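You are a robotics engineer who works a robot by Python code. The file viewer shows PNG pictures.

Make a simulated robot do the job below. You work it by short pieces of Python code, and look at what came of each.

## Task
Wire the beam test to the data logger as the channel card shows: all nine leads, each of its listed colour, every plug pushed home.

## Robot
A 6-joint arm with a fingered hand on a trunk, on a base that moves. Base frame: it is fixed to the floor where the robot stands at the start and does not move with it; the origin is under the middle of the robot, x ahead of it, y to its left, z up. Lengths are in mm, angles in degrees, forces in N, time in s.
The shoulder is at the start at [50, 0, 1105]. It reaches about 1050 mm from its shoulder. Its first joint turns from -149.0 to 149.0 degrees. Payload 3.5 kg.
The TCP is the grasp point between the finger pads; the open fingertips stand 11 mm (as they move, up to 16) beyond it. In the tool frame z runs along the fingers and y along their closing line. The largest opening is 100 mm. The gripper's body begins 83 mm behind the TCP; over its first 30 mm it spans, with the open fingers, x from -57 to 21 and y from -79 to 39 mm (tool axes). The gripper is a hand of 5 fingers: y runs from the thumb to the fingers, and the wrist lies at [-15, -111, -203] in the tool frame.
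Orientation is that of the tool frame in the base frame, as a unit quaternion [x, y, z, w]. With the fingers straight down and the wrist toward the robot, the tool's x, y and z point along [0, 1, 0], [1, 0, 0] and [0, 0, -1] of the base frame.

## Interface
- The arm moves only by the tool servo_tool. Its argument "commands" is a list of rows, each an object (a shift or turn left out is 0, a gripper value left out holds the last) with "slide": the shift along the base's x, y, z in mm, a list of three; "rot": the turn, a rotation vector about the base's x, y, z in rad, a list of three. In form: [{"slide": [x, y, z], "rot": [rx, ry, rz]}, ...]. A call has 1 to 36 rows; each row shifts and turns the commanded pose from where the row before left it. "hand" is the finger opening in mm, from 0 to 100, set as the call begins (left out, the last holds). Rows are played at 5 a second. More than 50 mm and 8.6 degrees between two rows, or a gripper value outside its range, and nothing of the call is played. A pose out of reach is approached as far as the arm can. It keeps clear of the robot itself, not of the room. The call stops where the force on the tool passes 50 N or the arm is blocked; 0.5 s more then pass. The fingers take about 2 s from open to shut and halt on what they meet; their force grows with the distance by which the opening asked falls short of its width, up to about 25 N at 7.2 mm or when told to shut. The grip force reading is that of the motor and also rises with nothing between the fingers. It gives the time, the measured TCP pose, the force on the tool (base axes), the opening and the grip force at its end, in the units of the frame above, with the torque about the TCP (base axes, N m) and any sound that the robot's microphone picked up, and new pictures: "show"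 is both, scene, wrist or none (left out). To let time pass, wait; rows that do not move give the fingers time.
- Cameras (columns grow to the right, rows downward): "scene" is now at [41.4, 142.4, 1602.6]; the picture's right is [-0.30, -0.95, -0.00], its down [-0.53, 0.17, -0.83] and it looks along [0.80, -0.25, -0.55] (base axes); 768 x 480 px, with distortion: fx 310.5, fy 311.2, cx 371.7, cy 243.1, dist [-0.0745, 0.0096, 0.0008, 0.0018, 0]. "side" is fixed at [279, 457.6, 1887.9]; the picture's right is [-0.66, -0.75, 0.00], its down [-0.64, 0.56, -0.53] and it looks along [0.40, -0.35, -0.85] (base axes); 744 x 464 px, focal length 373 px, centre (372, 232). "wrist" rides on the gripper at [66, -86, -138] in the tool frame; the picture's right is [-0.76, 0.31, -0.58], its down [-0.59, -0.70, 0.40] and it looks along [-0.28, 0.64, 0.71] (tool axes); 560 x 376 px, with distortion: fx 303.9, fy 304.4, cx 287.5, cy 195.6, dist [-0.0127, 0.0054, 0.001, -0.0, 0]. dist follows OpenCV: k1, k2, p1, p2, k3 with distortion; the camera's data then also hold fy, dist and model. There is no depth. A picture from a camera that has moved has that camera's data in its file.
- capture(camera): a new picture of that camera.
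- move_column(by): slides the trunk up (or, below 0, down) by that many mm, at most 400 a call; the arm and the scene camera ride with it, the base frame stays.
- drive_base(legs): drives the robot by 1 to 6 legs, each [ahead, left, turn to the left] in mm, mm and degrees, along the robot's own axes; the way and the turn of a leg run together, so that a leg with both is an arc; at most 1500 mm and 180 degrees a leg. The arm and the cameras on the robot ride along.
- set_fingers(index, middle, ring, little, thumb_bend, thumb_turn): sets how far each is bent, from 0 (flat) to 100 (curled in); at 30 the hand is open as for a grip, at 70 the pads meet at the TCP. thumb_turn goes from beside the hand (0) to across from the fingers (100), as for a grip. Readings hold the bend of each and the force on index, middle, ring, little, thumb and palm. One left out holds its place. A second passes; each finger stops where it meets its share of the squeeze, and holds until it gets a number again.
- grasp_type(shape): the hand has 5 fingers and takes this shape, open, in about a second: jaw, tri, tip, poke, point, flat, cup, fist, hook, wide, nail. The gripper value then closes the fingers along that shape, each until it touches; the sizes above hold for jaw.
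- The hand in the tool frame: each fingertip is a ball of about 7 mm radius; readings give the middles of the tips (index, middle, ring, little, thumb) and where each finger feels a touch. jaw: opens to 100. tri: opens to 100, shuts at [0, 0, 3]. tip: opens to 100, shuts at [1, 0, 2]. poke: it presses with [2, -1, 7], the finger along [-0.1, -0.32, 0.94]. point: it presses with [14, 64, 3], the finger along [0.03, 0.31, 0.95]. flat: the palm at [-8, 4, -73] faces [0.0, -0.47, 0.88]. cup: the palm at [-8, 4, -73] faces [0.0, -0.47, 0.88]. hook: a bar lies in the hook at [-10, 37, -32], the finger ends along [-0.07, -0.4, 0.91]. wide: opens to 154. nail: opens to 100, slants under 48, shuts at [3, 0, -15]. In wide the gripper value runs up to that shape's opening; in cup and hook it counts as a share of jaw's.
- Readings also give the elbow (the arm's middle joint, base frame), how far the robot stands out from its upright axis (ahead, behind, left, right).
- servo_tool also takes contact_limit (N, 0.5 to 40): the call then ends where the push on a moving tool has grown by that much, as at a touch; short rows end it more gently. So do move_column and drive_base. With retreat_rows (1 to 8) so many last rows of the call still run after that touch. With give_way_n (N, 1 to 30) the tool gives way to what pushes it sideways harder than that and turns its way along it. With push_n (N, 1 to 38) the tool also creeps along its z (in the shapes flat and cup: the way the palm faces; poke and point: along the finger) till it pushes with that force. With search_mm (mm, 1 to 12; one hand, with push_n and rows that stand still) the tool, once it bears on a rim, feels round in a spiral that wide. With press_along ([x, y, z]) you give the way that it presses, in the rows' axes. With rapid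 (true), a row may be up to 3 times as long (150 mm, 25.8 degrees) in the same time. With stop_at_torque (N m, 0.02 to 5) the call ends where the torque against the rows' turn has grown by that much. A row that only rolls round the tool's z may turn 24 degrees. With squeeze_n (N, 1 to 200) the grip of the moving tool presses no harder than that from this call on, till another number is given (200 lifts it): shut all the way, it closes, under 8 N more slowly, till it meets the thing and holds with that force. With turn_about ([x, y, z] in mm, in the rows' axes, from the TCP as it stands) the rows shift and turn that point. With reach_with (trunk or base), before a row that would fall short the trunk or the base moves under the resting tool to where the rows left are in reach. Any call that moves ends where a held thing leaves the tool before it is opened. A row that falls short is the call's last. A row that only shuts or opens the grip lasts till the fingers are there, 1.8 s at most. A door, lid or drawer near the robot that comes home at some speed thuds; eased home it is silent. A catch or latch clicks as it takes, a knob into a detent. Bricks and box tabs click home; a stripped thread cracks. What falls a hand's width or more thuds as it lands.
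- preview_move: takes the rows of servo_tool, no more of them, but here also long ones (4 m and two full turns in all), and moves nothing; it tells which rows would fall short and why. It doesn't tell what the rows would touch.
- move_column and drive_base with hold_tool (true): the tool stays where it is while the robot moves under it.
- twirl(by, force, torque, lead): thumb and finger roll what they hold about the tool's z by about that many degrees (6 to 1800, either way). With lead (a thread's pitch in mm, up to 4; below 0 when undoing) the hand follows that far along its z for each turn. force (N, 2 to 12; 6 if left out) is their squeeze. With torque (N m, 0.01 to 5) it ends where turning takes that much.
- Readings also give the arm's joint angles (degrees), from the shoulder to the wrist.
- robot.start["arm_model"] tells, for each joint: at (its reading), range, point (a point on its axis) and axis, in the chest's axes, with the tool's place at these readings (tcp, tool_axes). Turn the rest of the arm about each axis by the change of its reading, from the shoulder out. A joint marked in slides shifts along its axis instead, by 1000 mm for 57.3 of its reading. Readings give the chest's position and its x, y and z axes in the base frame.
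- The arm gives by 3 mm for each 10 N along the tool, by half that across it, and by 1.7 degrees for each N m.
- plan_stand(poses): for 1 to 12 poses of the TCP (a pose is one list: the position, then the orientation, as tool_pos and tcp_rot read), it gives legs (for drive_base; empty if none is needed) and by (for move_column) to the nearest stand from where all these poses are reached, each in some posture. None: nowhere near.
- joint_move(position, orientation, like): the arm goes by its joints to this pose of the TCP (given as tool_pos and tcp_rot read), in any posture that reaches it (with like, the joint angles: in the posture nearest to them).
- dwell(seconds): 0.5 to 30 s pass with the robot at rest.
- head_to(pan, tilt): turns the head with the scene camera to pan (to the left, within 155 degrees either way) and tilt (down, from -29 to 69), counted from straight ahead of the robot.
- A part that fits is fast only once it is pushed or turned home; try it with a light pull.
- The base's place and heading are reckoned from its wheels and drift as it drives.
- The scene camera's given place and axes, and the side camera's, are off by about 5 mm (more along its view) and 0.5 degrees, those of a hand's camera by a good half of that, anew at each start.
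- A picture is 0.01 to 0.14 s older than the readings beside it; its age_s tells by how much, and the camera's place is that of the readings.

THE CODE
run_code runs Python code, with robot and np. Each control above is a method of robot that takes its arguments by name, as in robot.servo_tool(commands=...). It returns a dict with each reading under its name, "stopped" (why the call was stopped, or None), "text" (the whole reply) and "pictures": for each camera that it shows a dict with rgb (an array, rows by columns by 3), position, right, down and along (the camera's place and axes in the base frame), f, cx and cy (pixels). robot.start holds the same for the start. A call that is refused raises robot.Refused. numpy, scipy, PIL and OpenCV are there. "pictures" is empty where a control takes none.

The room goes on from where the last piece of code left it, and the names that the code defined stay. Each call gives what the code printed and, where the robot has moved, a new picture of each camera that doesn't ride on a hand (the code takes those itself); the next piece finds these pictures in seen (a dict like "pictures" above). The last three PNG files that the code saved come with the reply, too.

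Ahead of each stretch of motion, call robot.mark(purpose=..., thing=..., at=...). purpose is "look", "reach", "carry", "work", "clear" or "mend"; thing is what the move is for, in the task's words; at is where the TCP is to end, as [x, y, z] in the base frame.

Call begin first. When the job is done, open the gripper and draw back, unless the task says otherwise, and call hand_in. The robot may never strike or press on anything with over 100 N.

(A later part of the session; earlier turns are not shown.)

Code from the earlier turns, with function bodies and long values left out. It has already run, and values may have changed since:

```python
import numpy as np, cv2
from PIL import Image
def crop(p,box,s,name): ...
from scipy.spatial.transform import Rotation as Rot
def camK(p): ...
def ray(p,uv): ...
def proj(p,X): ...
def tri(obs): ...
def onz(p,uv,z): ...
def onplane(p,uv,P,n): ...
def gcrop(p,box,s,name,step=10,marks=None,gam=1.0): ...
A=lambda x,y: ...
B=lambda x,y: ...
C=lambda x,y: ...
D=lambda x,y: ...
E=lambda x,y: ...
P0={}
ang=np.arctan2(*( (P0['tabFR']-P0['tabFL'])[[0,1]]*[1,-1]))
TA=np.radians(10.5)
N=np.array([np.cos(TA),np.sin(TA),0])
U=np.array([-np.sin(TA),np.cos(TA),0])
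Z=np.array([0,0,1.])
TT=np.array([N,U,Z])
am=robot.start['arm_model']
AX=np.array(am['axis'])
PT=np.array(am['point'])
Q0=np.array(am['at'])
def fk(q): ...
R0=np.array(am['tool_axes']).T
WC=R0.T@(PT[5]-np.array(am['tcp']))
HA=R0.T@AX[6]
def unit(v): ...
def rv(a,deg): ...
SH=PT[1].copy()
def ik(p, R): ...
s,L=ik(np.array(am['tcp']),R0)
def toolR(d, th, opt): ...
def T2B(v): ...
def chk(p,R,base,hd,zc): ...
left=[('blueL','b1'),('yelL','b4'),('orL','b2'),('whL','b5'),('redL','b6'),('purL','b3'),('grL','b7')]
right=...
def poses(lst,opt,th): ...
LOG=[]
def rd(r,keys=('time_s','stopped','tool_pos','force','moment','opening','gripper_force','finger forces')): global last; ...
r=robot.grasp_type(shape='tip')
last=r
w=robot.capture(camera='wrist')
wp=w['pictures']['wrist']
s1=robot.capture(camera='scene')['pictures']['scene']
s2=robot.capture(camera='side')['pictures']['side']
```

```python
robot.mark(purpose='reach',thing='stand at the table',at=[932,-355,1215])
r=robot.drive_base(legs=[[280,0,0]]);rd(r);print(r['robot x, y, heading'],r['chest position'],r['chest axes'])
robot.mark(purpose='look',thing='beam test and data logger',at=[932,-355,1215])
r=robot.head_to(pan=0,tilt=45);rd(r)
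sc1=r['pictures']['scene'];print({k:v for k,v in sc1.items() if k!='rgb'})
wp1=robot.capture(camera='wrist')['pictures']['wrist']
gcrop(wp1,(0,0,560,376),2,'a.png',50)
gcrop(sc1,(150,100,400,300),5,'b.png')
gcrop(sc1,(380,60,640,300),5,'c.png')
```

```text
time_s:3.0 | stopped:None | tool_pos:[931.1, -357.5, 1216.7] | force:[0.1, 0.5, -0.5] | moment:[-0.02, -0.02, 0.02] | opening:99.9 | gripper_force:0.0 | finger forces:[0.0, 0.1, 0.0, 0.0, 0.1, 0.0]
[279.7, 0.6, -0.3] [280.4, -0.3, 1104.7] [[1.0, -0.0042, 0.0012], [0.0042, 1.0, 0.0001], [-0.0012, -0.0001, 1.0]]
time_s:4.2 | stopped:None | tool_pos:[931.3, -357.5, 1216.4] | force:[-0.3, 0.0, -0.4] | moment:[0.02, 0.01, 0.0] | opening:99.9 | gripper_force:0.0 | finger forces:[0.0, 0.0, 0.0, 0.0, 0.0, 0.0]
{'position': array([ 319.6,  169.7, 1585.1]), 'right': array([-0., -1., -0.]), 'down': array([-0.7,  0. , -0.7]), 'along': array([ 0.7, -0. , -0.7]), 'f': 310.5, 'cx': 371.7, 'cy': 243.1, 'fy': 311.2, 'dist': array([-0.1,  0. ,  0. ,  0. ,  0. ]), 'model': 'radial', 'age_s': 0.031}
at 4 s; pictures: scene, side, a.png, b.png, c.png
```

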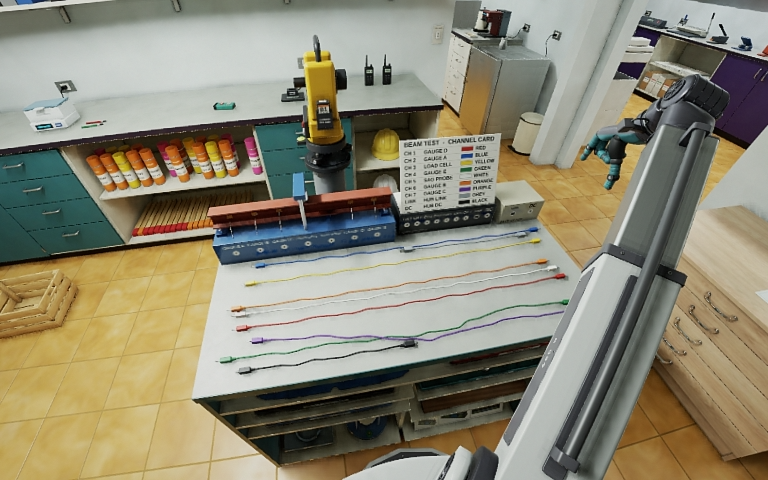

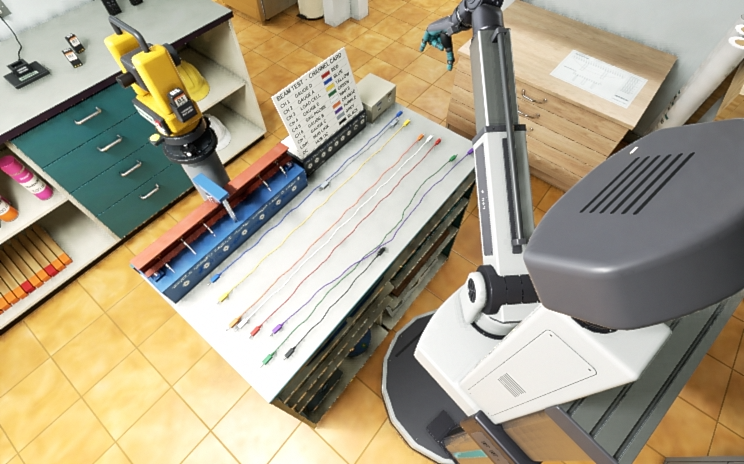

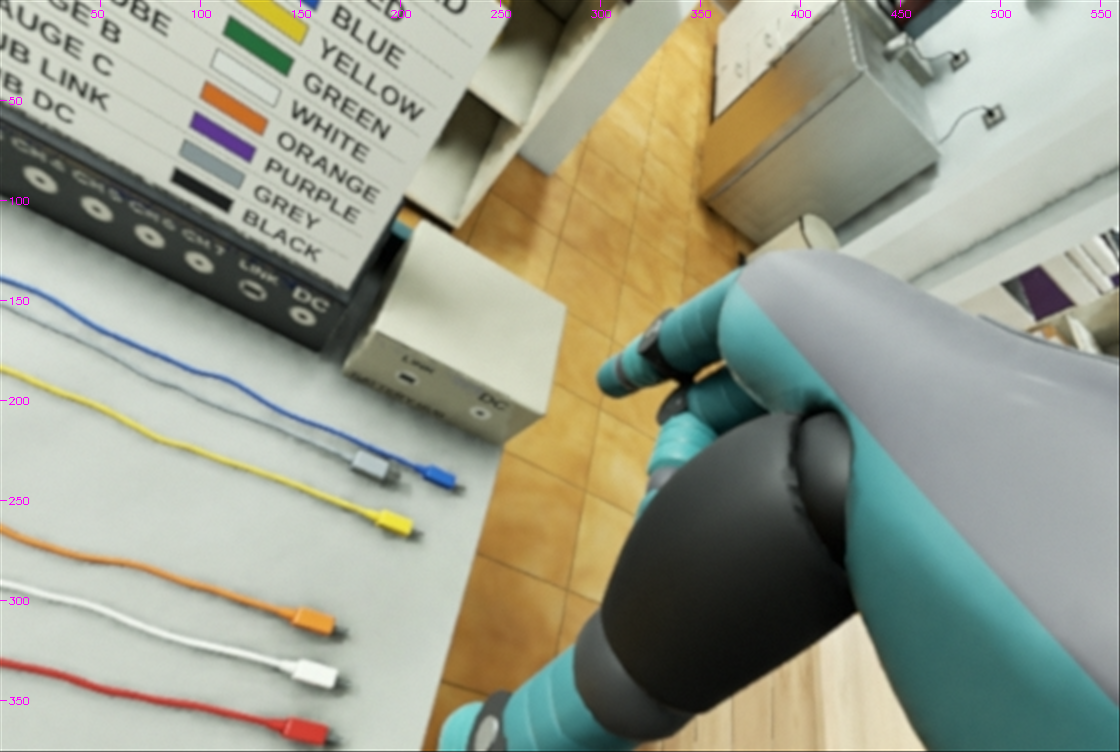

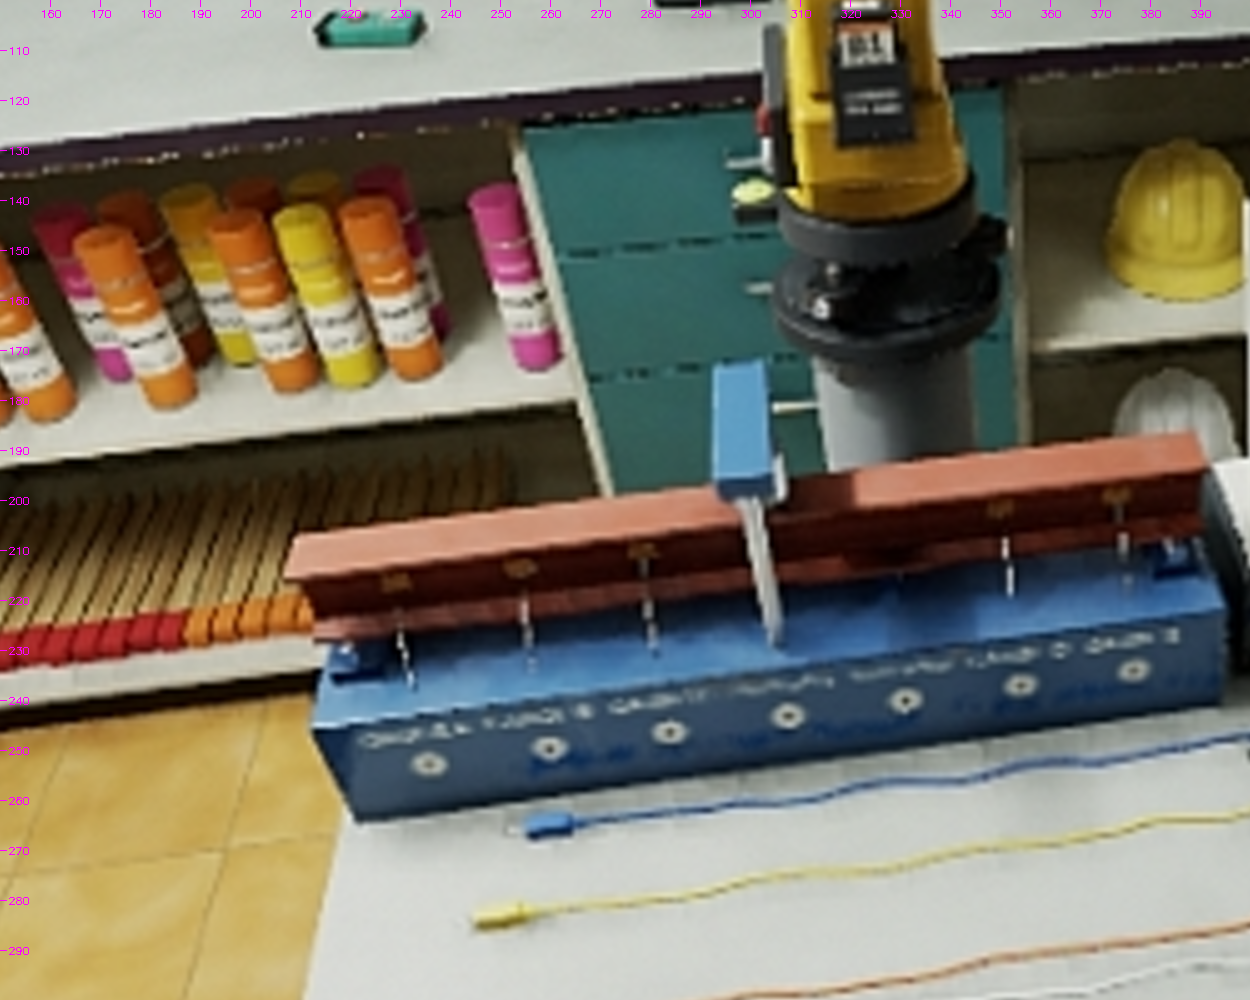

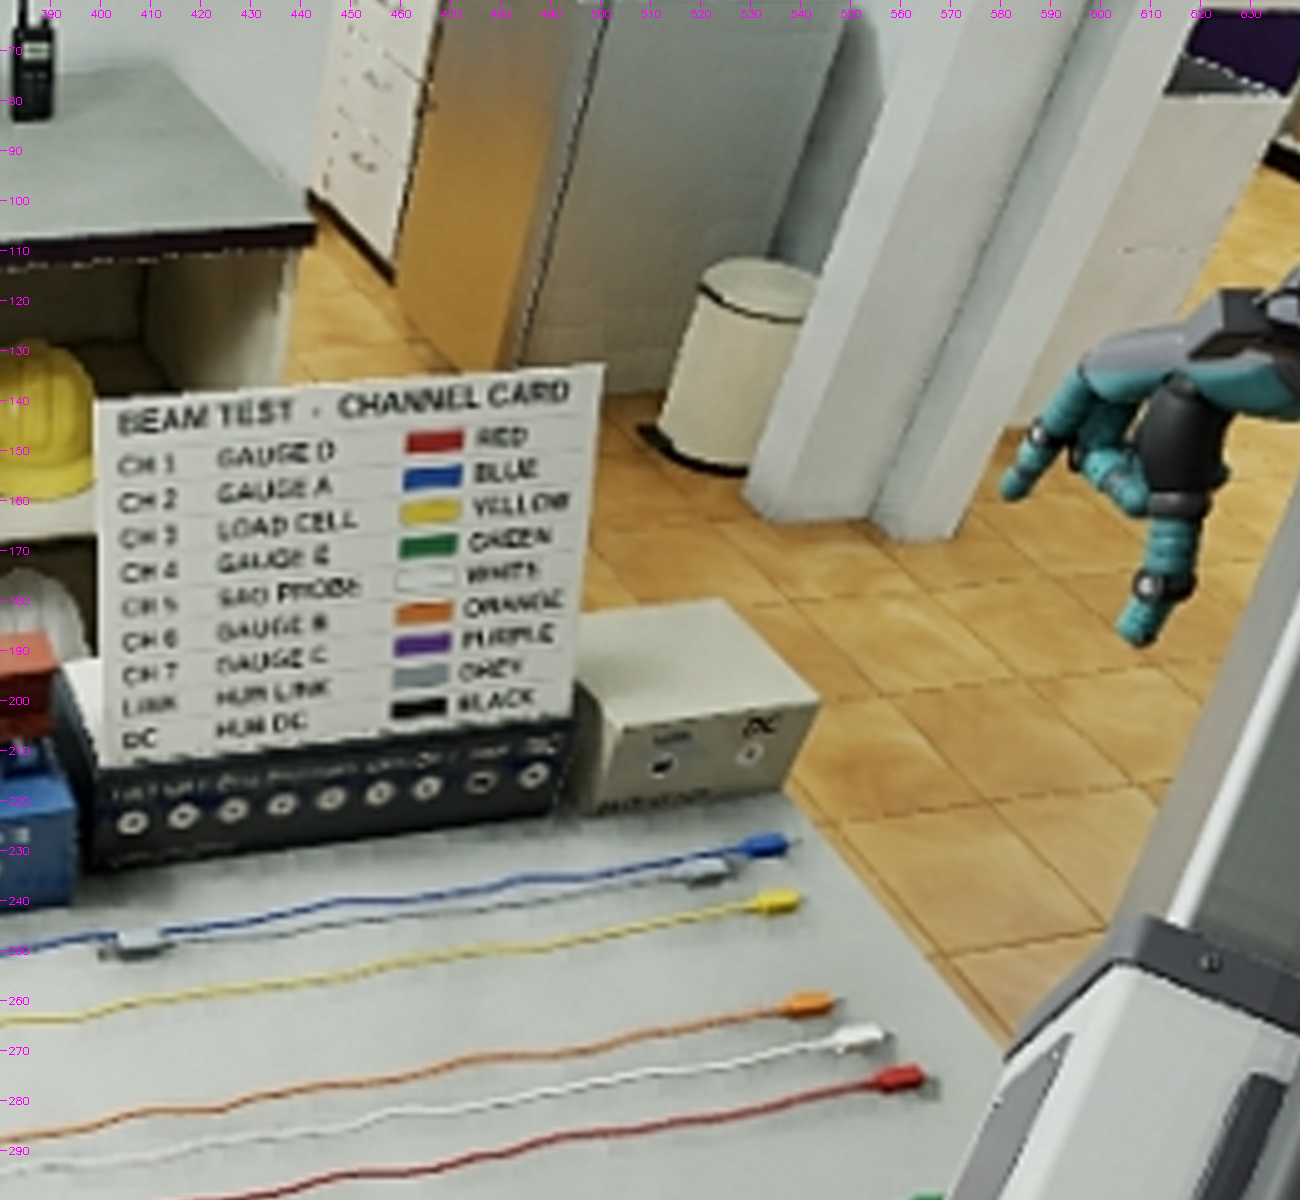

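```python
from scipy.interpolate import PchipInterpolator
from scipy.spatial.transform import Slerp
def cur(r=None):
    r=r or last
    return np.array(r['tool_pos'],float),Rot.from_quat(r['tcp_rot']).as_matrix()
def ikcur(p,R,r=None):
    r=r or last
    Rc=np.array(r['chest axes']).T;c=np.array(r['chest position'])
    s,L=ik(Rc.T@(p-c),Rc.T@R)
    q=min(s,key=lambda q:abs(q[5]-r['joint angles'][5]))
    m=min((q[3])*17.45/3,(19-q[3])*17.45/3,138-q[1],q[1]-38,164-abs(q[4]),115-abs(q[5]),172-abs(q[6]))
    return m,q,L
def plan(wps,v=42,w=7.5,start=None,ease=True):
    # wps: list of (pos base, R or None); smooth path through them -> list of poses
    p0,Ra=start or cur()
    Ps=[p0];Rs=[Ra]
    for p,R in wps: Ps.append(np.array(p,float));Rs.append(Rs[-1] if R is None else R)
    Ps=np.array(Ps);RR=Rot.from_matrix(np.array(Rs))
    d=[max(np.linalg.norm(Ps[i+1]-Ps[i])/v,np.degrees((RR[i+1]*RR[i].inv()).magnitude())/w,1e-3) for i in range(len(Ps)-1)]
    s=np.r_[0,np.cumsum(d)]
    f=PchipInterpolator(s,Ps@TT.T);sl=Slerp(s,RR)
    for extra in range(0,30):
        n=max(1,int(np.ceil(s[-1]))+extra+(1 if ease and s[-1]>1.5 else 0))
        wt=np.ones(n)
        if ease and n>=3: wt[0]=.55;wt[-1]=.45
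        t=np.clip(np.cumsum(wt)/wt.sum()*s[-1],0,s[-1])
        out=[(TT.T@f(x),sl(x).as_matrix()) for x in t]
        rows=torows(out,(p0,Ra))
        if max(np.linalg.norm(r['slide']) for r in rows)<49 and max(np.degrees(np.linalg.norm(r['rot'])) for r in rows)<8.4: break
    return out
def torows(out,start=None):
    p,R=start or cur();rows=[]
    for q,Q in out:
        rows.append({'slide':[float(x) for x in q-p],'rot':[float(x) for x in Rot.from_matrix(Q@R.T).as_rotvec()]});p,R=q,Q
    return rows
PICS=[]
def snap(tag=''):
    global wp
    wp=robot.capture(camera='wrist')['pictures']['wrist'];wp['tag']=tag;wp['r']=last;PICS.append(wp);return wp
def go(wps,v=42,w=7.5,dry=False,hold=0,minm=0,**kw):
    out=plan(wps,v,w);ms=[ikcur(p,R) for p,R in out];m=min(x[0] for x in ms)
    rows=torows(out)+[{'slide':[0,0,0]}]*hold
    if dry or m<minm or len(rows)>36:
        print('rows',len(rows),'margin',round(m,1),'L',round(min(x[2] for x in ms)),round(max(x[2] for x in ms)),'q5',round(min(x[1][5] for x in ms)))
        if not dry: raise RuntimeError('not played')
        return
    r=robot.servo_tool(commands=rows,**kw);rd(r)
    p,R=cur();print('   table',TT@p,'err',TT@(p-out[-1][0]),np.degrees(TT@Rot.from_matrix(R@out[-1][1].T).as_rotvec()),'F',TT@np.array(r['force']))
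    return r
RB=toolR(U,30,'B')
robot.mark(purpose='reach',thing='yellow lead, left plug',at=list(P0['yelL']))
go([(T2B([920,-170,1030]),Slerp([0,1],Rot.from_matrix([cur()[1],RB]))(0.6).as_matrix())],hand=28)
a=snap('t1');gcrop(a,(0,0,560,376),2.2,'a.png',50)
go([(T2B([925,130,990]),RB)])
a=snap('t2');gcrop(a,(0,0,560,376),2.2,'b.png',50)
go([(T2B([943,335,945]),RB)])
a=snap('t3');gcrop(a,(0,0,560,376),2.2,'c.png',50)
print(last['fingertips'],last['bend'])
```

```text
time_s:7.6 | stopped:None | tool_pos:[936.0, -0.1, 1027.5] | force:[-1.2, -0.5, 0.0] | moment:[0.01, -0.01, 0.0] | opening:28.4 | gripper_force:0.0 | finger forces:[0.0, 0.0, 0.0, 0.0, 0.0, 0.0]
   table [ 920.3 -170.7 1027.5] err [ 0.3 -0.7 -2.5] [ 0.1 -0.2 -0. ] F [-1.3 -0.3  0. ]
time_s:10.1 | stopped:None | tool_pos:[887.4, 297.0, 990.9] | force:[0.2, -1.0, -0.1] | moment:[-0.03, -0.02, -0.02] | opening:28.4 | gripper_force:0.1 | finger forces:[0.1, 0.1, 0.0, 0.0, 0.0, 0.0]
   table [926.7 130.3 990.9] err [1.7 0.3 0.9] [-0.2  0.3 -0.3] F [ 0.  -1.  -0.1]
time_s:11.9 | stopped:None | tool_pos:[866.4, 501.8, 946.2] | force:[0.3, -0.4, -0.3] | moment:[0.01, 0.01, 0.01] | opening:28.4 | gripper_force:0.0 | finger forces:[0.0, 0.1, 0.1, 0.0, 0.0, 0.0]
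   table [943.3 335.5 946.2] err [0.3 0.5 1.2] [-0.2 -0.2  0.4] F [ 0.2 -0.4 -0.3]
[[-0.2, 20.5, 4.1], [-9.3, -11.9, -31.7], [-22.6, -16.1, -40.4], [-33.3, -16.0, -49.3], [0.3, -22.5, 2.2]] [58.0, 91.0, 94.0, 96.0, 60.0, 100.0]
at 12 s; pictures: scene, side, a.png, b.png, c.png
```

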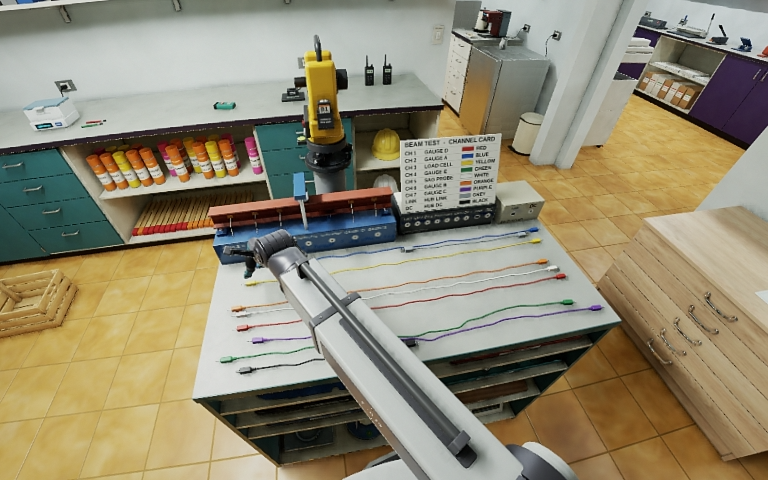

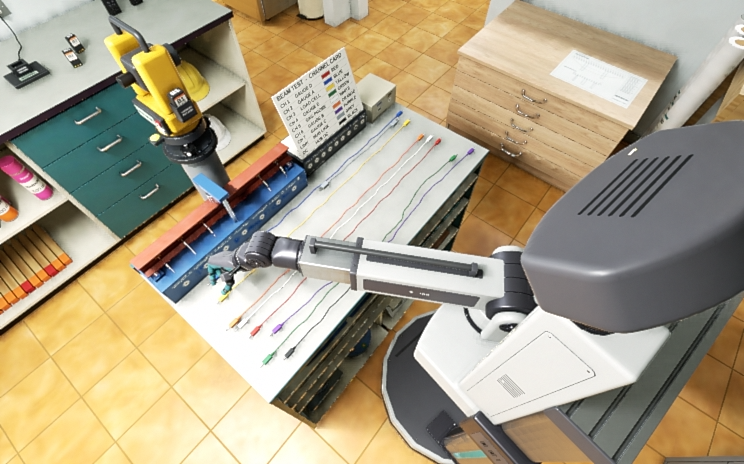

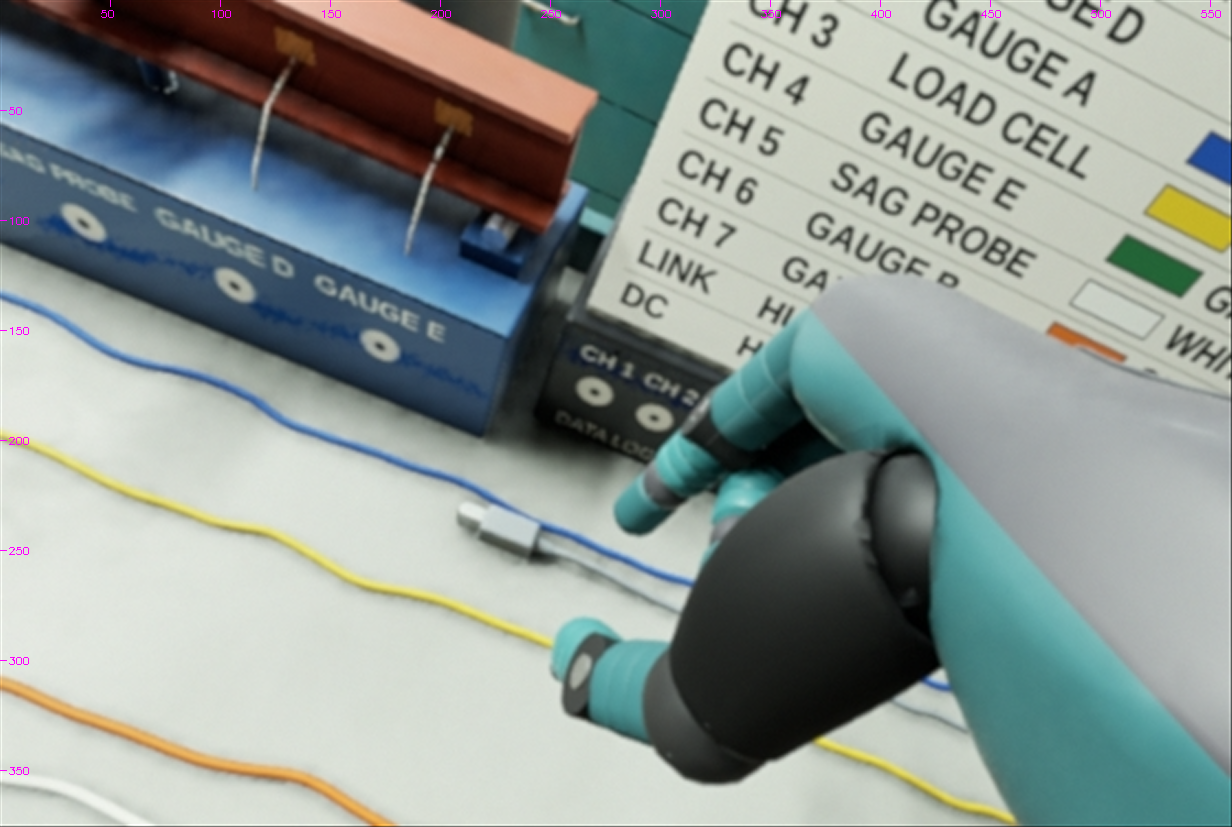

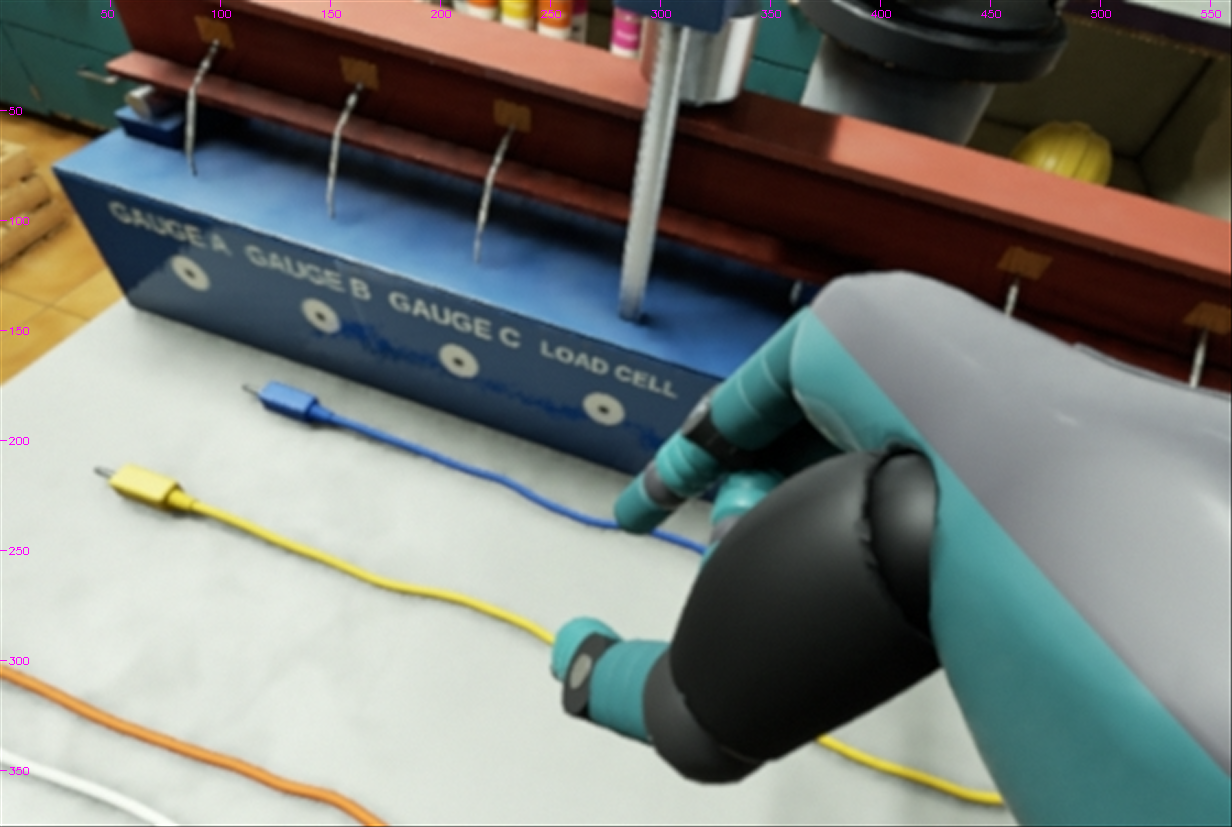

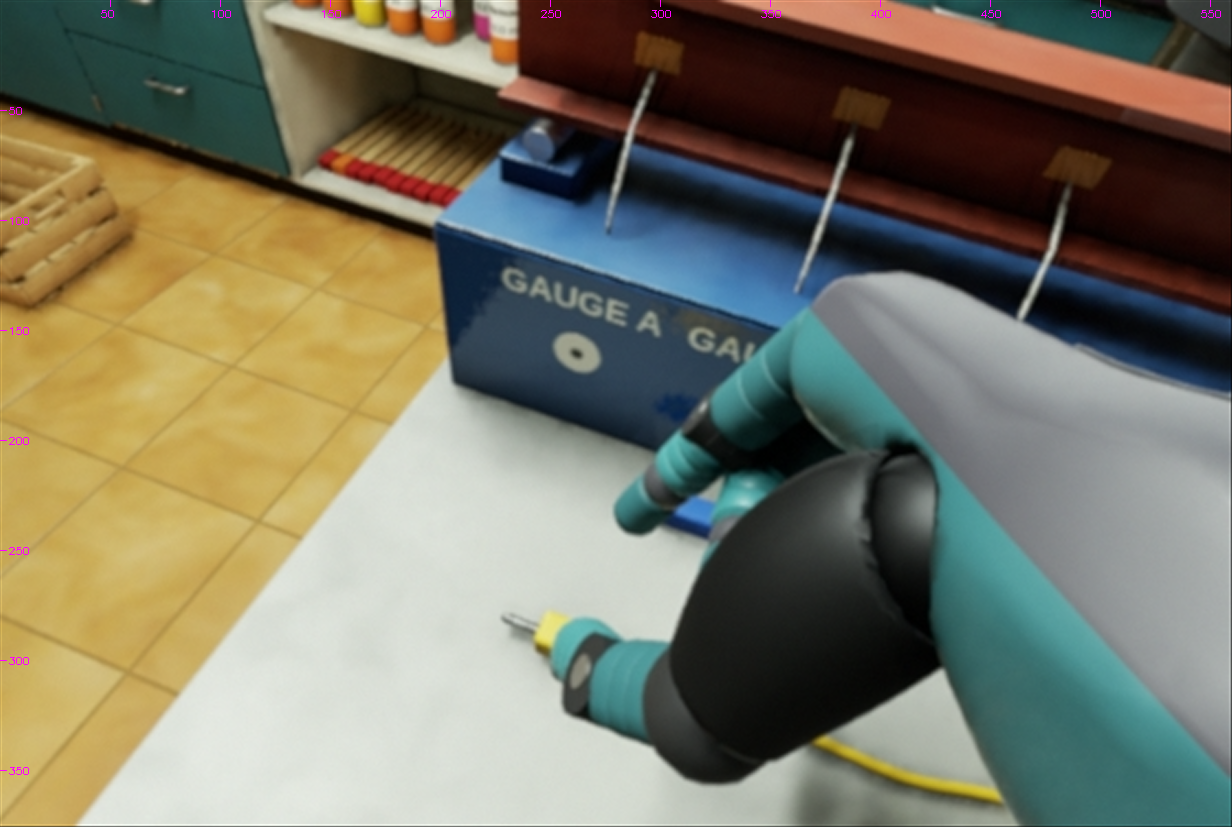

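```python
t1,t2,t3=PICS[:3]
def sock(p,uv,r=14,show=False):
    # sub-pixel centre of the pale ring
    g=p['rgb'].astype(np.float32).min(2);s=6
    x0,y0=uv[0]-r,uv[1]-r
    M=np.array([[s,0,-x0*s],[0,s,-y0*s]],float);im=cv2.warpAffine(g,M,(2*r*s,2*r*s),flags=cv2.INTER_CUBIC,borderMode=cv2.BORDER_REPLICATE)
    c=r*s;hi=np.percentile(im[c-c//2:c+c//2,c-c//2:c+c//2],85);lo=np.percentile(im,25)
    m=(im>(hi+lo)/2).astype(np.uint8)
    cs,_=cv2.findContours(m,cv2.RETR_EXTERNAL,cv2.CHAIN_APPROX_NONE)
    cs=[k for k in cs if len(k)>30]
    k=min(cs,key=lambda k:np.linalg.norm(k[:,0].mean(0)-c))
    e=cv2.fitEllipse(k)
    return np.array([x0+e[0][0]/s,y0+e[0][1]/s]),np.array(e[1])/s
OBS=[]
for p,l in((t1,{'b5':(84,223),'b6':(235,286),'b7':(380,345),'ch1':(594,391),'ch2':(654,417)}),(t2,{'b1':(191,273),'b2':(320,316),'b3':(459,361),'b4':(604,409)}),(t3,{'b1':(577,353)})):
    for k,uv in l.items():
        c,ax=sock(p,np.array(uv)/2.2,16);OBS.append((p,k,c));print(p['tag'],k,c,ax,proj(p,P0[k])[0],TT@onz(p,c,922))
for k,uv in {'ch4':(40,180),'ch5':(96,209),'ch6':(149,237),'ch7':(199,262),'dc':(302,316)}.items():
    c,ax=sock(wp1,np.array(uv)/2,11);OBS.append((wp1,k,c));print(k,c,ax,TT@onz(wp1,c,922))
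im1=gcrop(t2,(35,160,165,250),9,None)
Image.fromarray(im1).save('a.png')
p,R=cur(t3['r']);ft=np.array(t3['r']['fingertips'])
gcrop(t3,(215,205,325,335),9,'b.png',marks=proj(t3,p+ft[[0,4]]@R.T))
gcrop(t1,(195,215,275,265),12,'c.png')
```

```text
t1 b5 [ 37.8 100.7] [10.1 24.1] [30.4 97.6] [1037.    94.7  922. ]
t1 b6 [106.6 129.4] [10.9 21. ] [101.4 126.5] [1036.6   23.3  922. ]
t1 b7 [172.7 156.8] [11.3 19.1] [168.8 153.8] [1036.5  -47.8  922. ]
t1 ch1 [270.2 177.6] [11.7 17. ] [267.9 174.3] [1062.1 -150.1  922. ]
t1 ch2 [297.4 189.5] [11.2 16.9] [294.8 186.1] [1061.5 -183.6  922. ]
t2 b1 [ 86.3 123.9] [ 9.9 20.7] [ 78.3 122. ] [1036.9  381.3  922. ]
t2 b2 [145.5 143. ] [10.6 19.7] [138.4 141.4] [1037.2  310.5  922. ]
t2 b3 [208.3 163.7] [11.9 19.6] [201.9 161.9] [1037.   238.9  922. ]
t2 b4 [274.3 185.5] [12.9 19.5] [268.1 183.8] [1036.9  167.6  922. ]
t3 b1 [262.1 160. ] [16.1 23. ] [255.4 156.3] [1034.5  381.9  922. ]
ch4 [20.  89.6] [ 7.9 19. ] [1064.8 -251.7  922. ]
ch5 [ 48.2 104.2] [ 7.9 17.6] [1064.5 -285.5  922. ]
ch6 [ 74.5 117.9] [ 7.7 16.4] [1064.  -319.3  922. ]
ch7 [ 99.4 130.9] [ 7.7 15.3] [1063.6 -353.2  922. ]
dc [151.1 157.7] [ 7.4 13.7] [1062.7 -430.6  922. ]
at 12 s; pictures: a.png, b.png, c.png
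```

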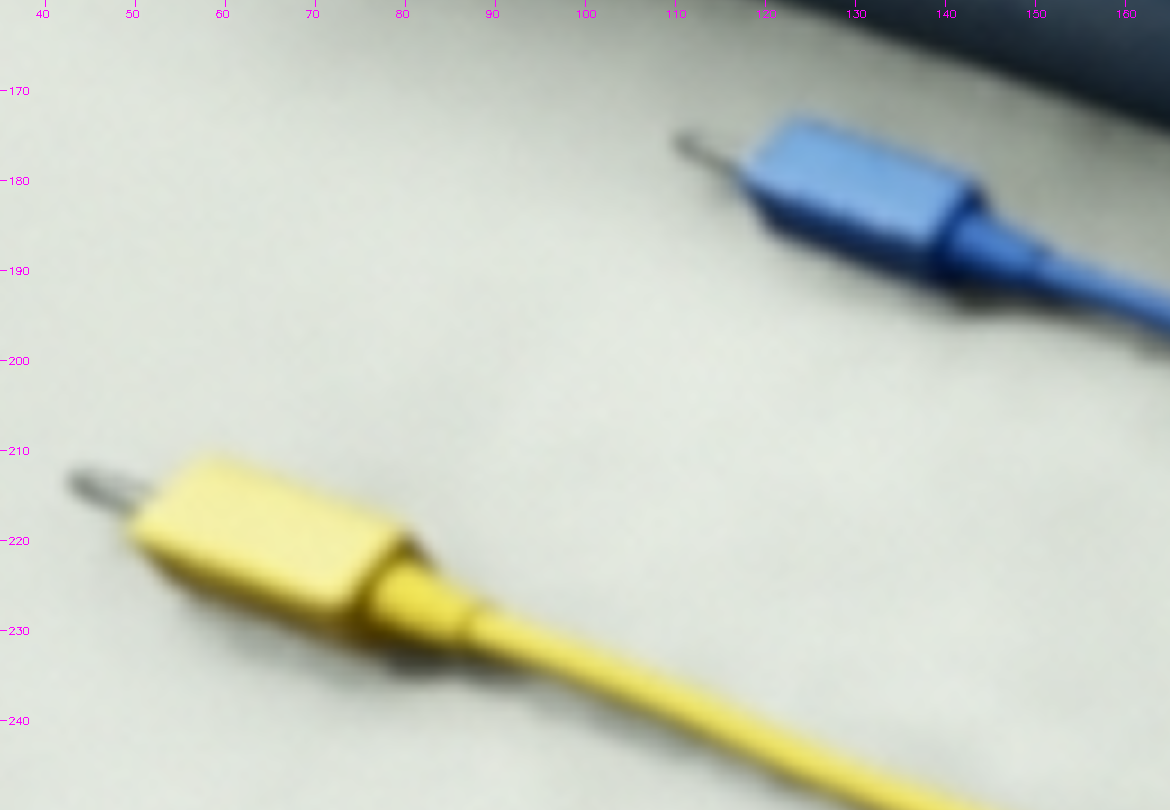

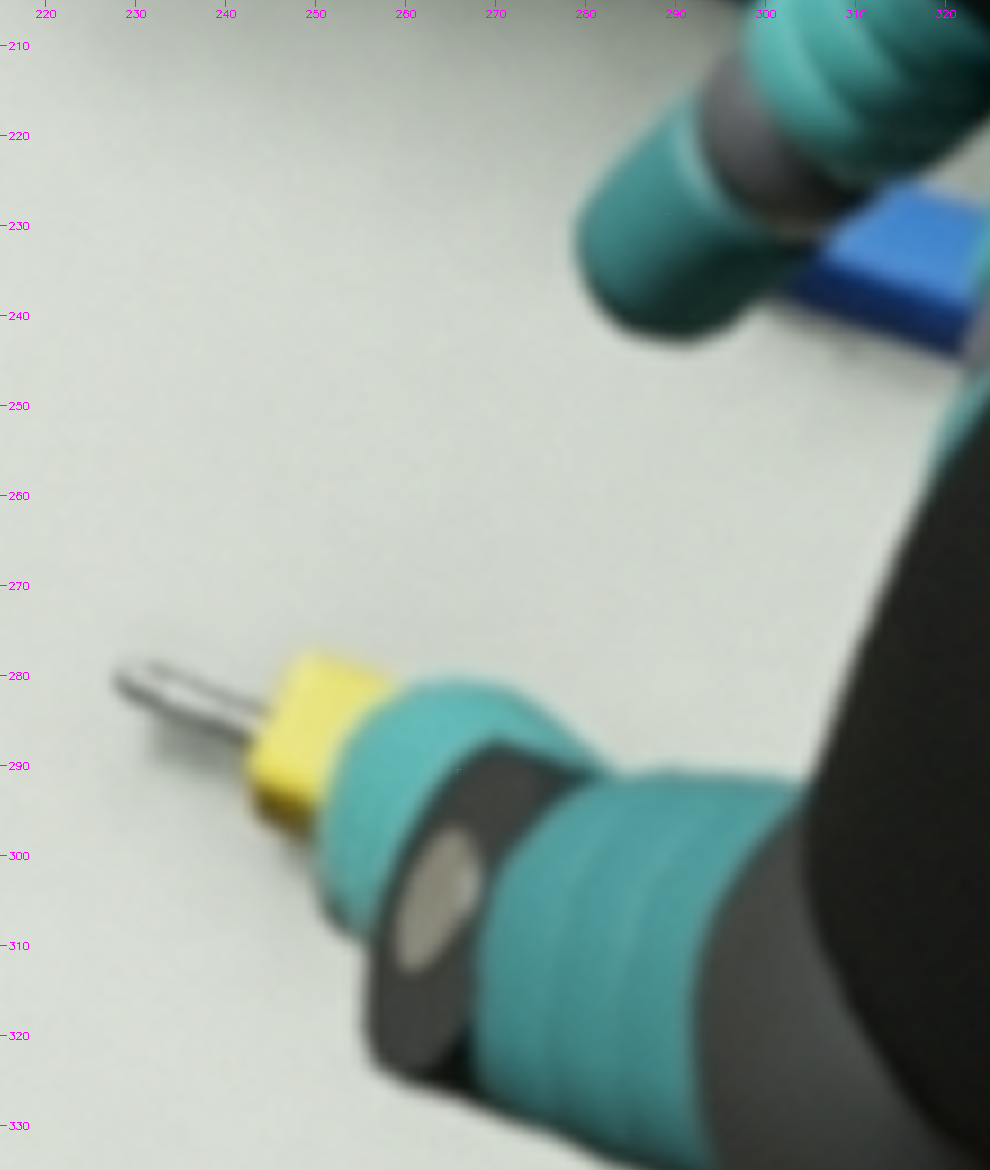

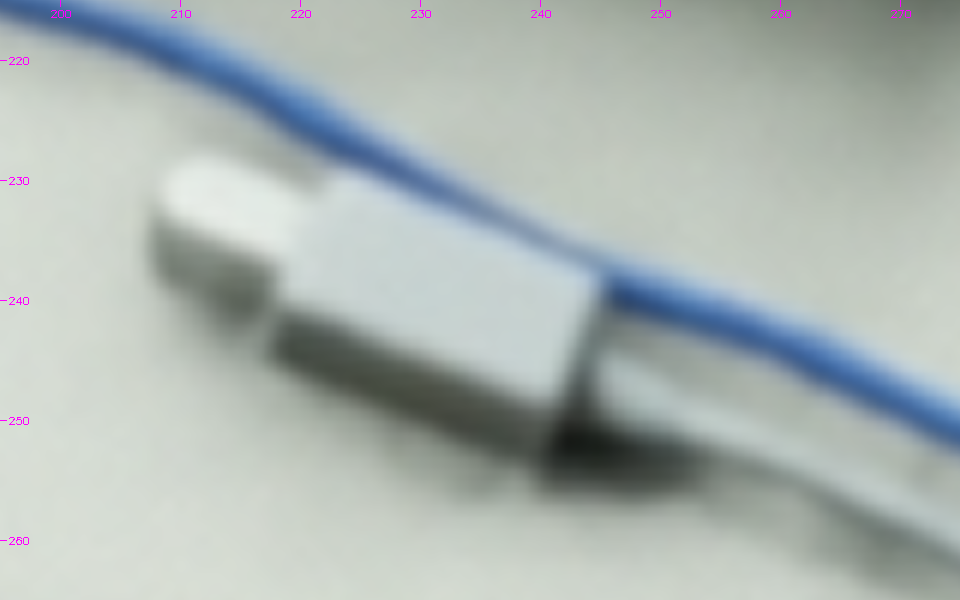

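```python
a=lambda x,y:(35+x/9,160+y/9);b=lambda x,y:(215+x/9,205+y/9)
for k,(x,y) in {'tip':(a(68,482),b(113,675)),'ff':(a(213,452),b(308,650)),'fn':(a(128,530),b(243,770))}.items():
    X,e=tri([(t2,x),(t3,y)]);print(k,TT@X,e)
ob={(p.get('tag'),k):c for p,k,c in OBS}
X,e=tri([(t2,ob['t2','b1']),(t3,ob['t3','b1'])]);print('b1',TT@X,e)
for k,(x,y) in {'beamTL':((53,168),(433,224)),'beamBL':((130,304),(454,382)),'wireA':((194,174),(609,233))}.items():
    X,e=tri([(t2,np.array(x)/2.2),(t3,np.array(y)/2.2)]);print(k,TT@X,e)
for zt in (892,):
  for k,x in {'ff':a(213,452),'fn':a(128,530),'rn':a(342,610),'rf':a(410,530),'bff':a(800,112),'bfn':a(738,178),'brn':a(930,240),'brf':a(978,182)}.items(): print(k,TT@onz(t2,x,zt))
for k,x in {'bot fn':a(190,590),'bot rn':a(375,655),'b bot fn':a(770,235),'b bot rn':a(950,298)}.items(): print(k,TT@onz(t2,x,881))
gcrop(t3,(185,90,285,190),9,'a.png');gcrop(t2,(10,60,110,160),9,'b.png')
```

```text
tip [944.6 371.6 881.2] [0.44, 0.57]
ff [951.  356.8 885.9] [0.9, 1.16]
fn [940.  357.7 885.2] [1.0, 1.28]
b1 [1037.5  382.8  920.1] [0.72, 0.91]
beamTL [1040.5  441.7  956.4] [0.96, 1.2]
beamBL [1037.3  438.   879.6] [0.88, 1.08]
wireA [1060.3  381.8  960.6] [1.1, 1.38]
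ff [949.3 351.6 892. ]
fn [938.4 351.9 892. ]
rn [938.4 326.3 892. ]
rf [948.8 327.2 892. ]
bff [1013.9  328.7  892. ]
bfn [1002.4  328.5  892. ]
brn [1003.   303.6  892. ]
brf [1012.7  304.   892. ]
bot fn [938.8 350.7 881. ]
bot rn [939.3 328.4 881. ]
b bot fn [1003.2  328.5  881. ]
b bot rn [1003.2  304.2  881. ]
at 12 s; pictures: a.png, b.png
```

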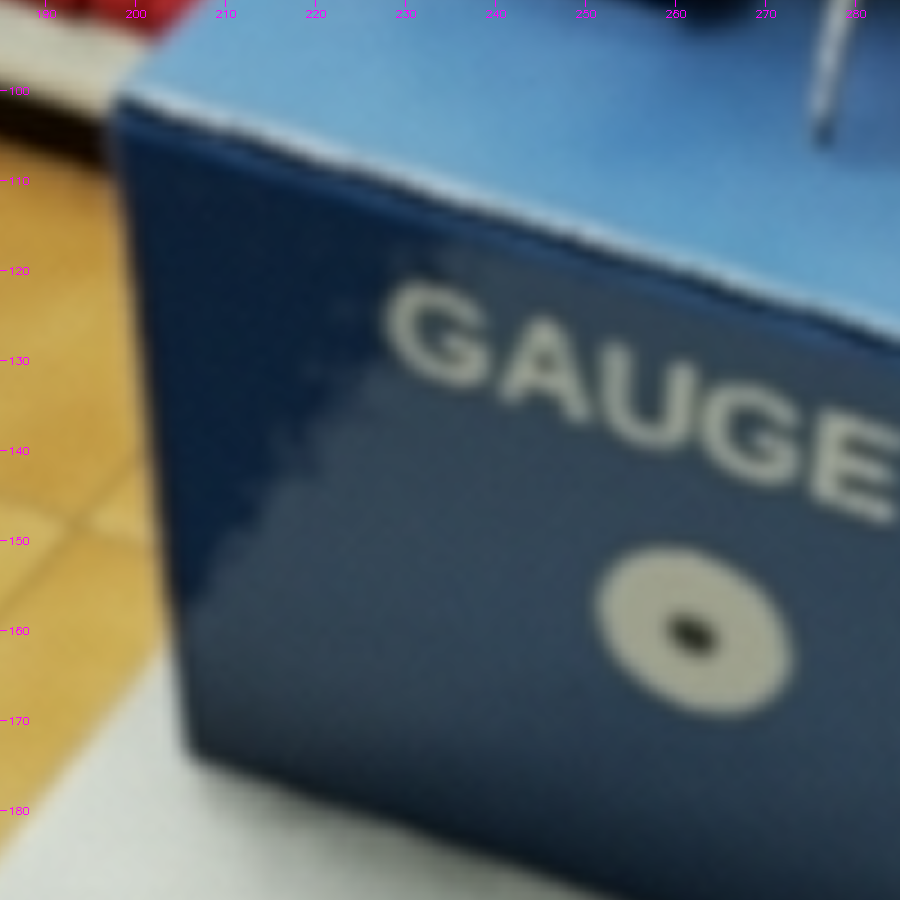

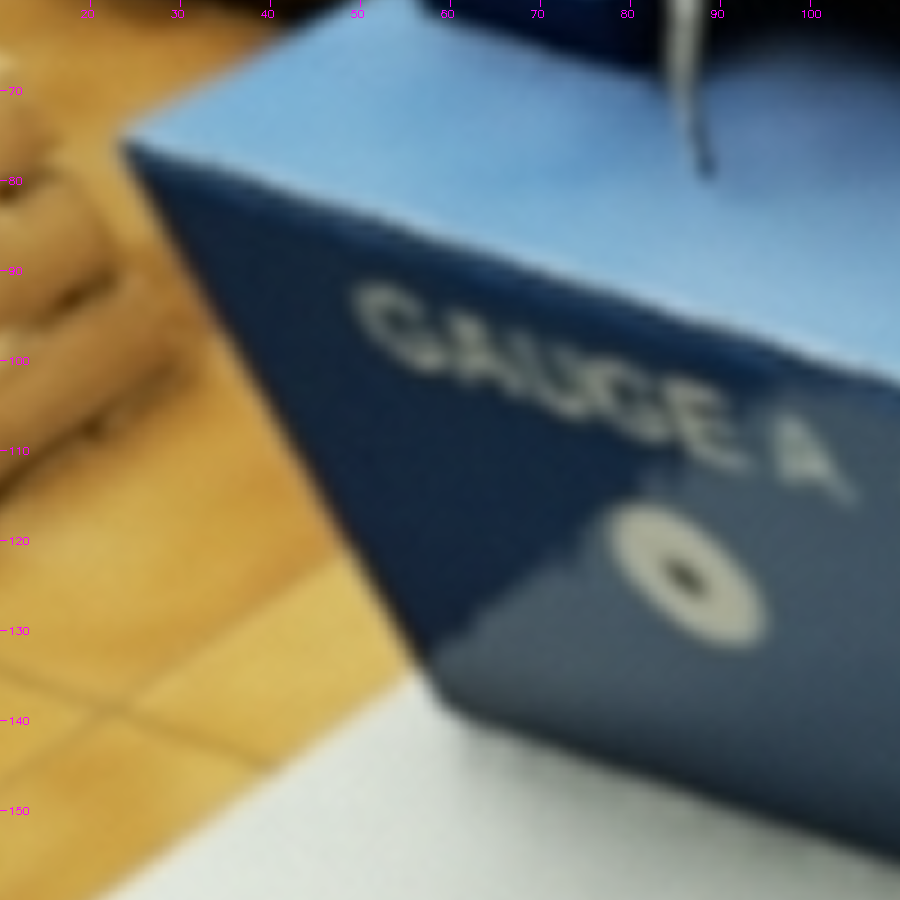

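```python
from scipy.optimize import least_squares
MT=np.zeros(6)  # mount correction in camera axes: shift mm, turn deg
def fixc(p,m=None,e=None):
    m=MT if m is None else m
    K,d,R,c=camK(p)
    q=dict(p);c=c+R.T@m[:3];R=Rot.from_rotvec(np.radians(m[3:6])).as_matrix().T@R
    if e is not None: c=c+e[:3];R=R@Rot.from_rotvec(np.radians(e[3:])).as_matrix().T
    q['position']=c;q['right'],q['down'],q['along']=R;return q
wp1['tag']='w1'
FE=[] # (pic,name,uv,sigma)
for p,k,c in OBS: FE.append((p,k,c,0.25))
a=lambda x,y:(35+x/9,160+y/9);b=lambda x,y:(215+x/9,205+y/9)
FE+=[(t2,'ytip',a(68,482),.6),(t3,'ytip',b(113,675),.6),(t2,'yff',a(213,452),.8),(t3,'yff',b(308,650),.8),(t2,'yfn',a(128,530),.8),(t3,'yfn',b(243,770),.8)]
c3=lambda x,y:(185+x/9,90+y/9);c2=lambda x,y:(10+x/9,60+y/9)
FE+=[(t2,'TL',c2(118,143),.5),(t3,'TL',c3(108,98),.5),(t2,'BL',c2(445,712),.7),(t3,'BL',c3(190,758),.6),(t2,'wA',c2(708,178),.5),(t3,'wA',c3(826,143),.5)]
FE+=[(t1,'pD',np.array([293,47])/2.2,.8),(t2,'pD',np.array([1024,263])/2.2,.8),(t2,'pA',np.array([214,33])/2.2,.7),(t3,'pA',np.array([658,53])/2.2,.7),(t2,'pB',np.array([359,73])/2.2,.7),(t3,'pB',np.array([862,108])/2.2,.7),(t2,'pC',np.array([512,116])/2.2,.7),(t3,'pC',np.array([1078,168])/2.2,.7)]
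CH=['ch%d'%i for i in range(1,8)];BB=['b%d'%i for i in range(1,8)]
def BA(FE,extra=None,verbose=True):
    names=sorted({k for _,k,_,_ in FE});pics=[]
    for p,_,_,_ in FE:
        if not any(p is q for q in pics):pics.append(p)
    pi=lambda p:[i for i,q in enumerate(pics) if q is p][0]
    X0=[]
    for k in names:
        o=[(fixc(p),uv) for p,kk,uv,_ in FE if kk==k]
        X0.append(P0[k] if k in P0 else tri(o)[0])
    idx=[[j for j,f in enumerate(FE) if f[0] is p] for p in pics]
    def un(x): return x[:6],x[6:6+6*len(pics)].reshape(-1,6),dict(zip(names,x[6+6*len(pics):].reshape(-1,3)))
    def res(x):
        m,E,X=un(x);o=[]
        for i,p in enumerate(pics):
            q=fixc(p,m,E[i]);fs=[FE[j] for j in idx[i]]
            o.append(((proj(q,[X[f[1]] for f in fs])-np.array([f[2] for f in fs]))/np.array([f[3] for f in fs])[:,None]).ravel())
        o.append(m/np.array([2,2,3,.3,.3,.3]));o.append((E/np.array([.3,.3,.3,.05,.05,.05])).ravel())
        for L in(BB,CH):
            have=[i for i,k in enumerate(L) if k in X];Y=np.array([X[L[i]] for i in have]);Am=np.c_[np.ones(len(have)),have]
            co=np.linalg.lstsq(Am,Y,rcond=None)[0];o.append((Y-Am@co).ravel()/.05);o.append([co[1,2]/.02])
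        for k in('link','dc'):
            if k in X: o.append([(X[k][2]-X['ch7'][2])/.05,np.cross(unit(X['ch1']-X['ch7']),X[k]-X['ch7'])[2]/.05])
        o.append([(X['b1'][2]-X['ch1'][2])/1.0])
        o.append((X['TL']-X['BL'])[:2]/.5)
        if extra: o.append(extra(m,X))
        return np.concatenate([np.ravel(v) for v in o])
    x0=np.r_[MT,np.zeros(6*len(pics)),np.ravel(X0)]
    s=least_squares(res,x0,loss='soft_l1',f_scale=2)
    m,E,X=un(s.x);cov=np.linalg.pinv(s.jac.T@s.jac)
    if verbose:
        print('mount',np.round(m,2).tolist(),'sd',np.round(np.sqrt(np.diag(cov))[:6],2).tolist(),'cost',round(s.cost,1),len(s.fun)-len(x0))
        for k in names: print(k,TT@X[k],end='; ')
        print()
    return m,E,X,pics
m,E,X,pp=BA(FE);print(np.round(E,2).tolist())
```

```text
mount [0.08, 0.01, 0.43, -0.04, -0.06, -0.21] sd [1.73, 1.97, 2.61, 0.24, 0.17, 0.06] cost 6.3 44
BL [1037.9  440.   875.7]; TL [1037.9  440.1  957.7]; b1 [1036.9  382.9  919.6]; b2 [1037.1  311.3  919.6]; b3 [1037.3  239.6  919.6]; b4 [1037.6  168.   919.6]; b5 [1037.8   96.4  919.6]; b6 [1038.    24.8  919.6]; b7 [1038.3  -46.8  919.6]; ch1 [1064.3 -149.9  919.6]; ch2 [1064.1 -183.8  919.6]; ch4 [1063.7 -251.5  919.6]; ch5 [1063.4 -285.4  919.6]; ch6 [1063.2 -319.3  919.6]; ch7 [1063.  -353.2  919.6]; dc [1062.5 -430.8  919.6]; pA [1098.   382.9 1008.6]; pB [1098.3  311.2 1008.7]; pC [1099.1  239.8 1008.2]; pD [1099.3   25.1 1008.4]; wA [1060.   382.1  959.3]; yff [950.7 356.8 884.8]; yfn [939.8 357.7 883.9]; ytip [944.4 371.5 880.2]; 
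[[0.2, 0.08, 0.2, 0.02, -0.05, 0.0], [-0.19, -0.08, -0.3, -0.01, 0.05, -0.01], [0.07, 0.04, 0.15, 0.01, -0.02, 0.0], [-0.08, -0.04, -0.07, -0.02, 0.02, 0.01]]
at 12 s; pictures: none, as the robot has not moved
```

```python
MT=m.copy()
robot.mark(purpose='reach',thing='yellow lead, left plug',at=list(T2B([945,343,886])))
go([(T2B([945.3,342.5,915]),RB),(T2B([945.3,342.5,896]),RB)],v=25,hand=21)
a=snap('y1');gcrop(a,(200,190,340,330),7,'a.png')
print(last['fingertips'])
```

```text
time_s:13.0 | stopped:None | tool_pos:[865.0, 509.6, 894.9] | force:[0.9, -0.9, -0.5] | moment:[0.02, -0.02, -0.02] | opening:24.6 | gripper_force:0.1 | finger forces:[0.0, 0.0, 0.0, 0.0, 0.1, 0.1]
   table [943.4 343.4 894.9] err [-1.9  0.9 -1.1] [ 0.1  0.3 -0.2] F [ 0.7 -1.  -0.5]
[[1.1, 16.5, 2.9], [-9.3, -11.9, -31.7], [-24.6, -16.0, -40.5], [-34.0, -16.0, -47.7], [0.1, -17.9, 2.8]]
at 13 s; pictures: scene, side, a.png
```

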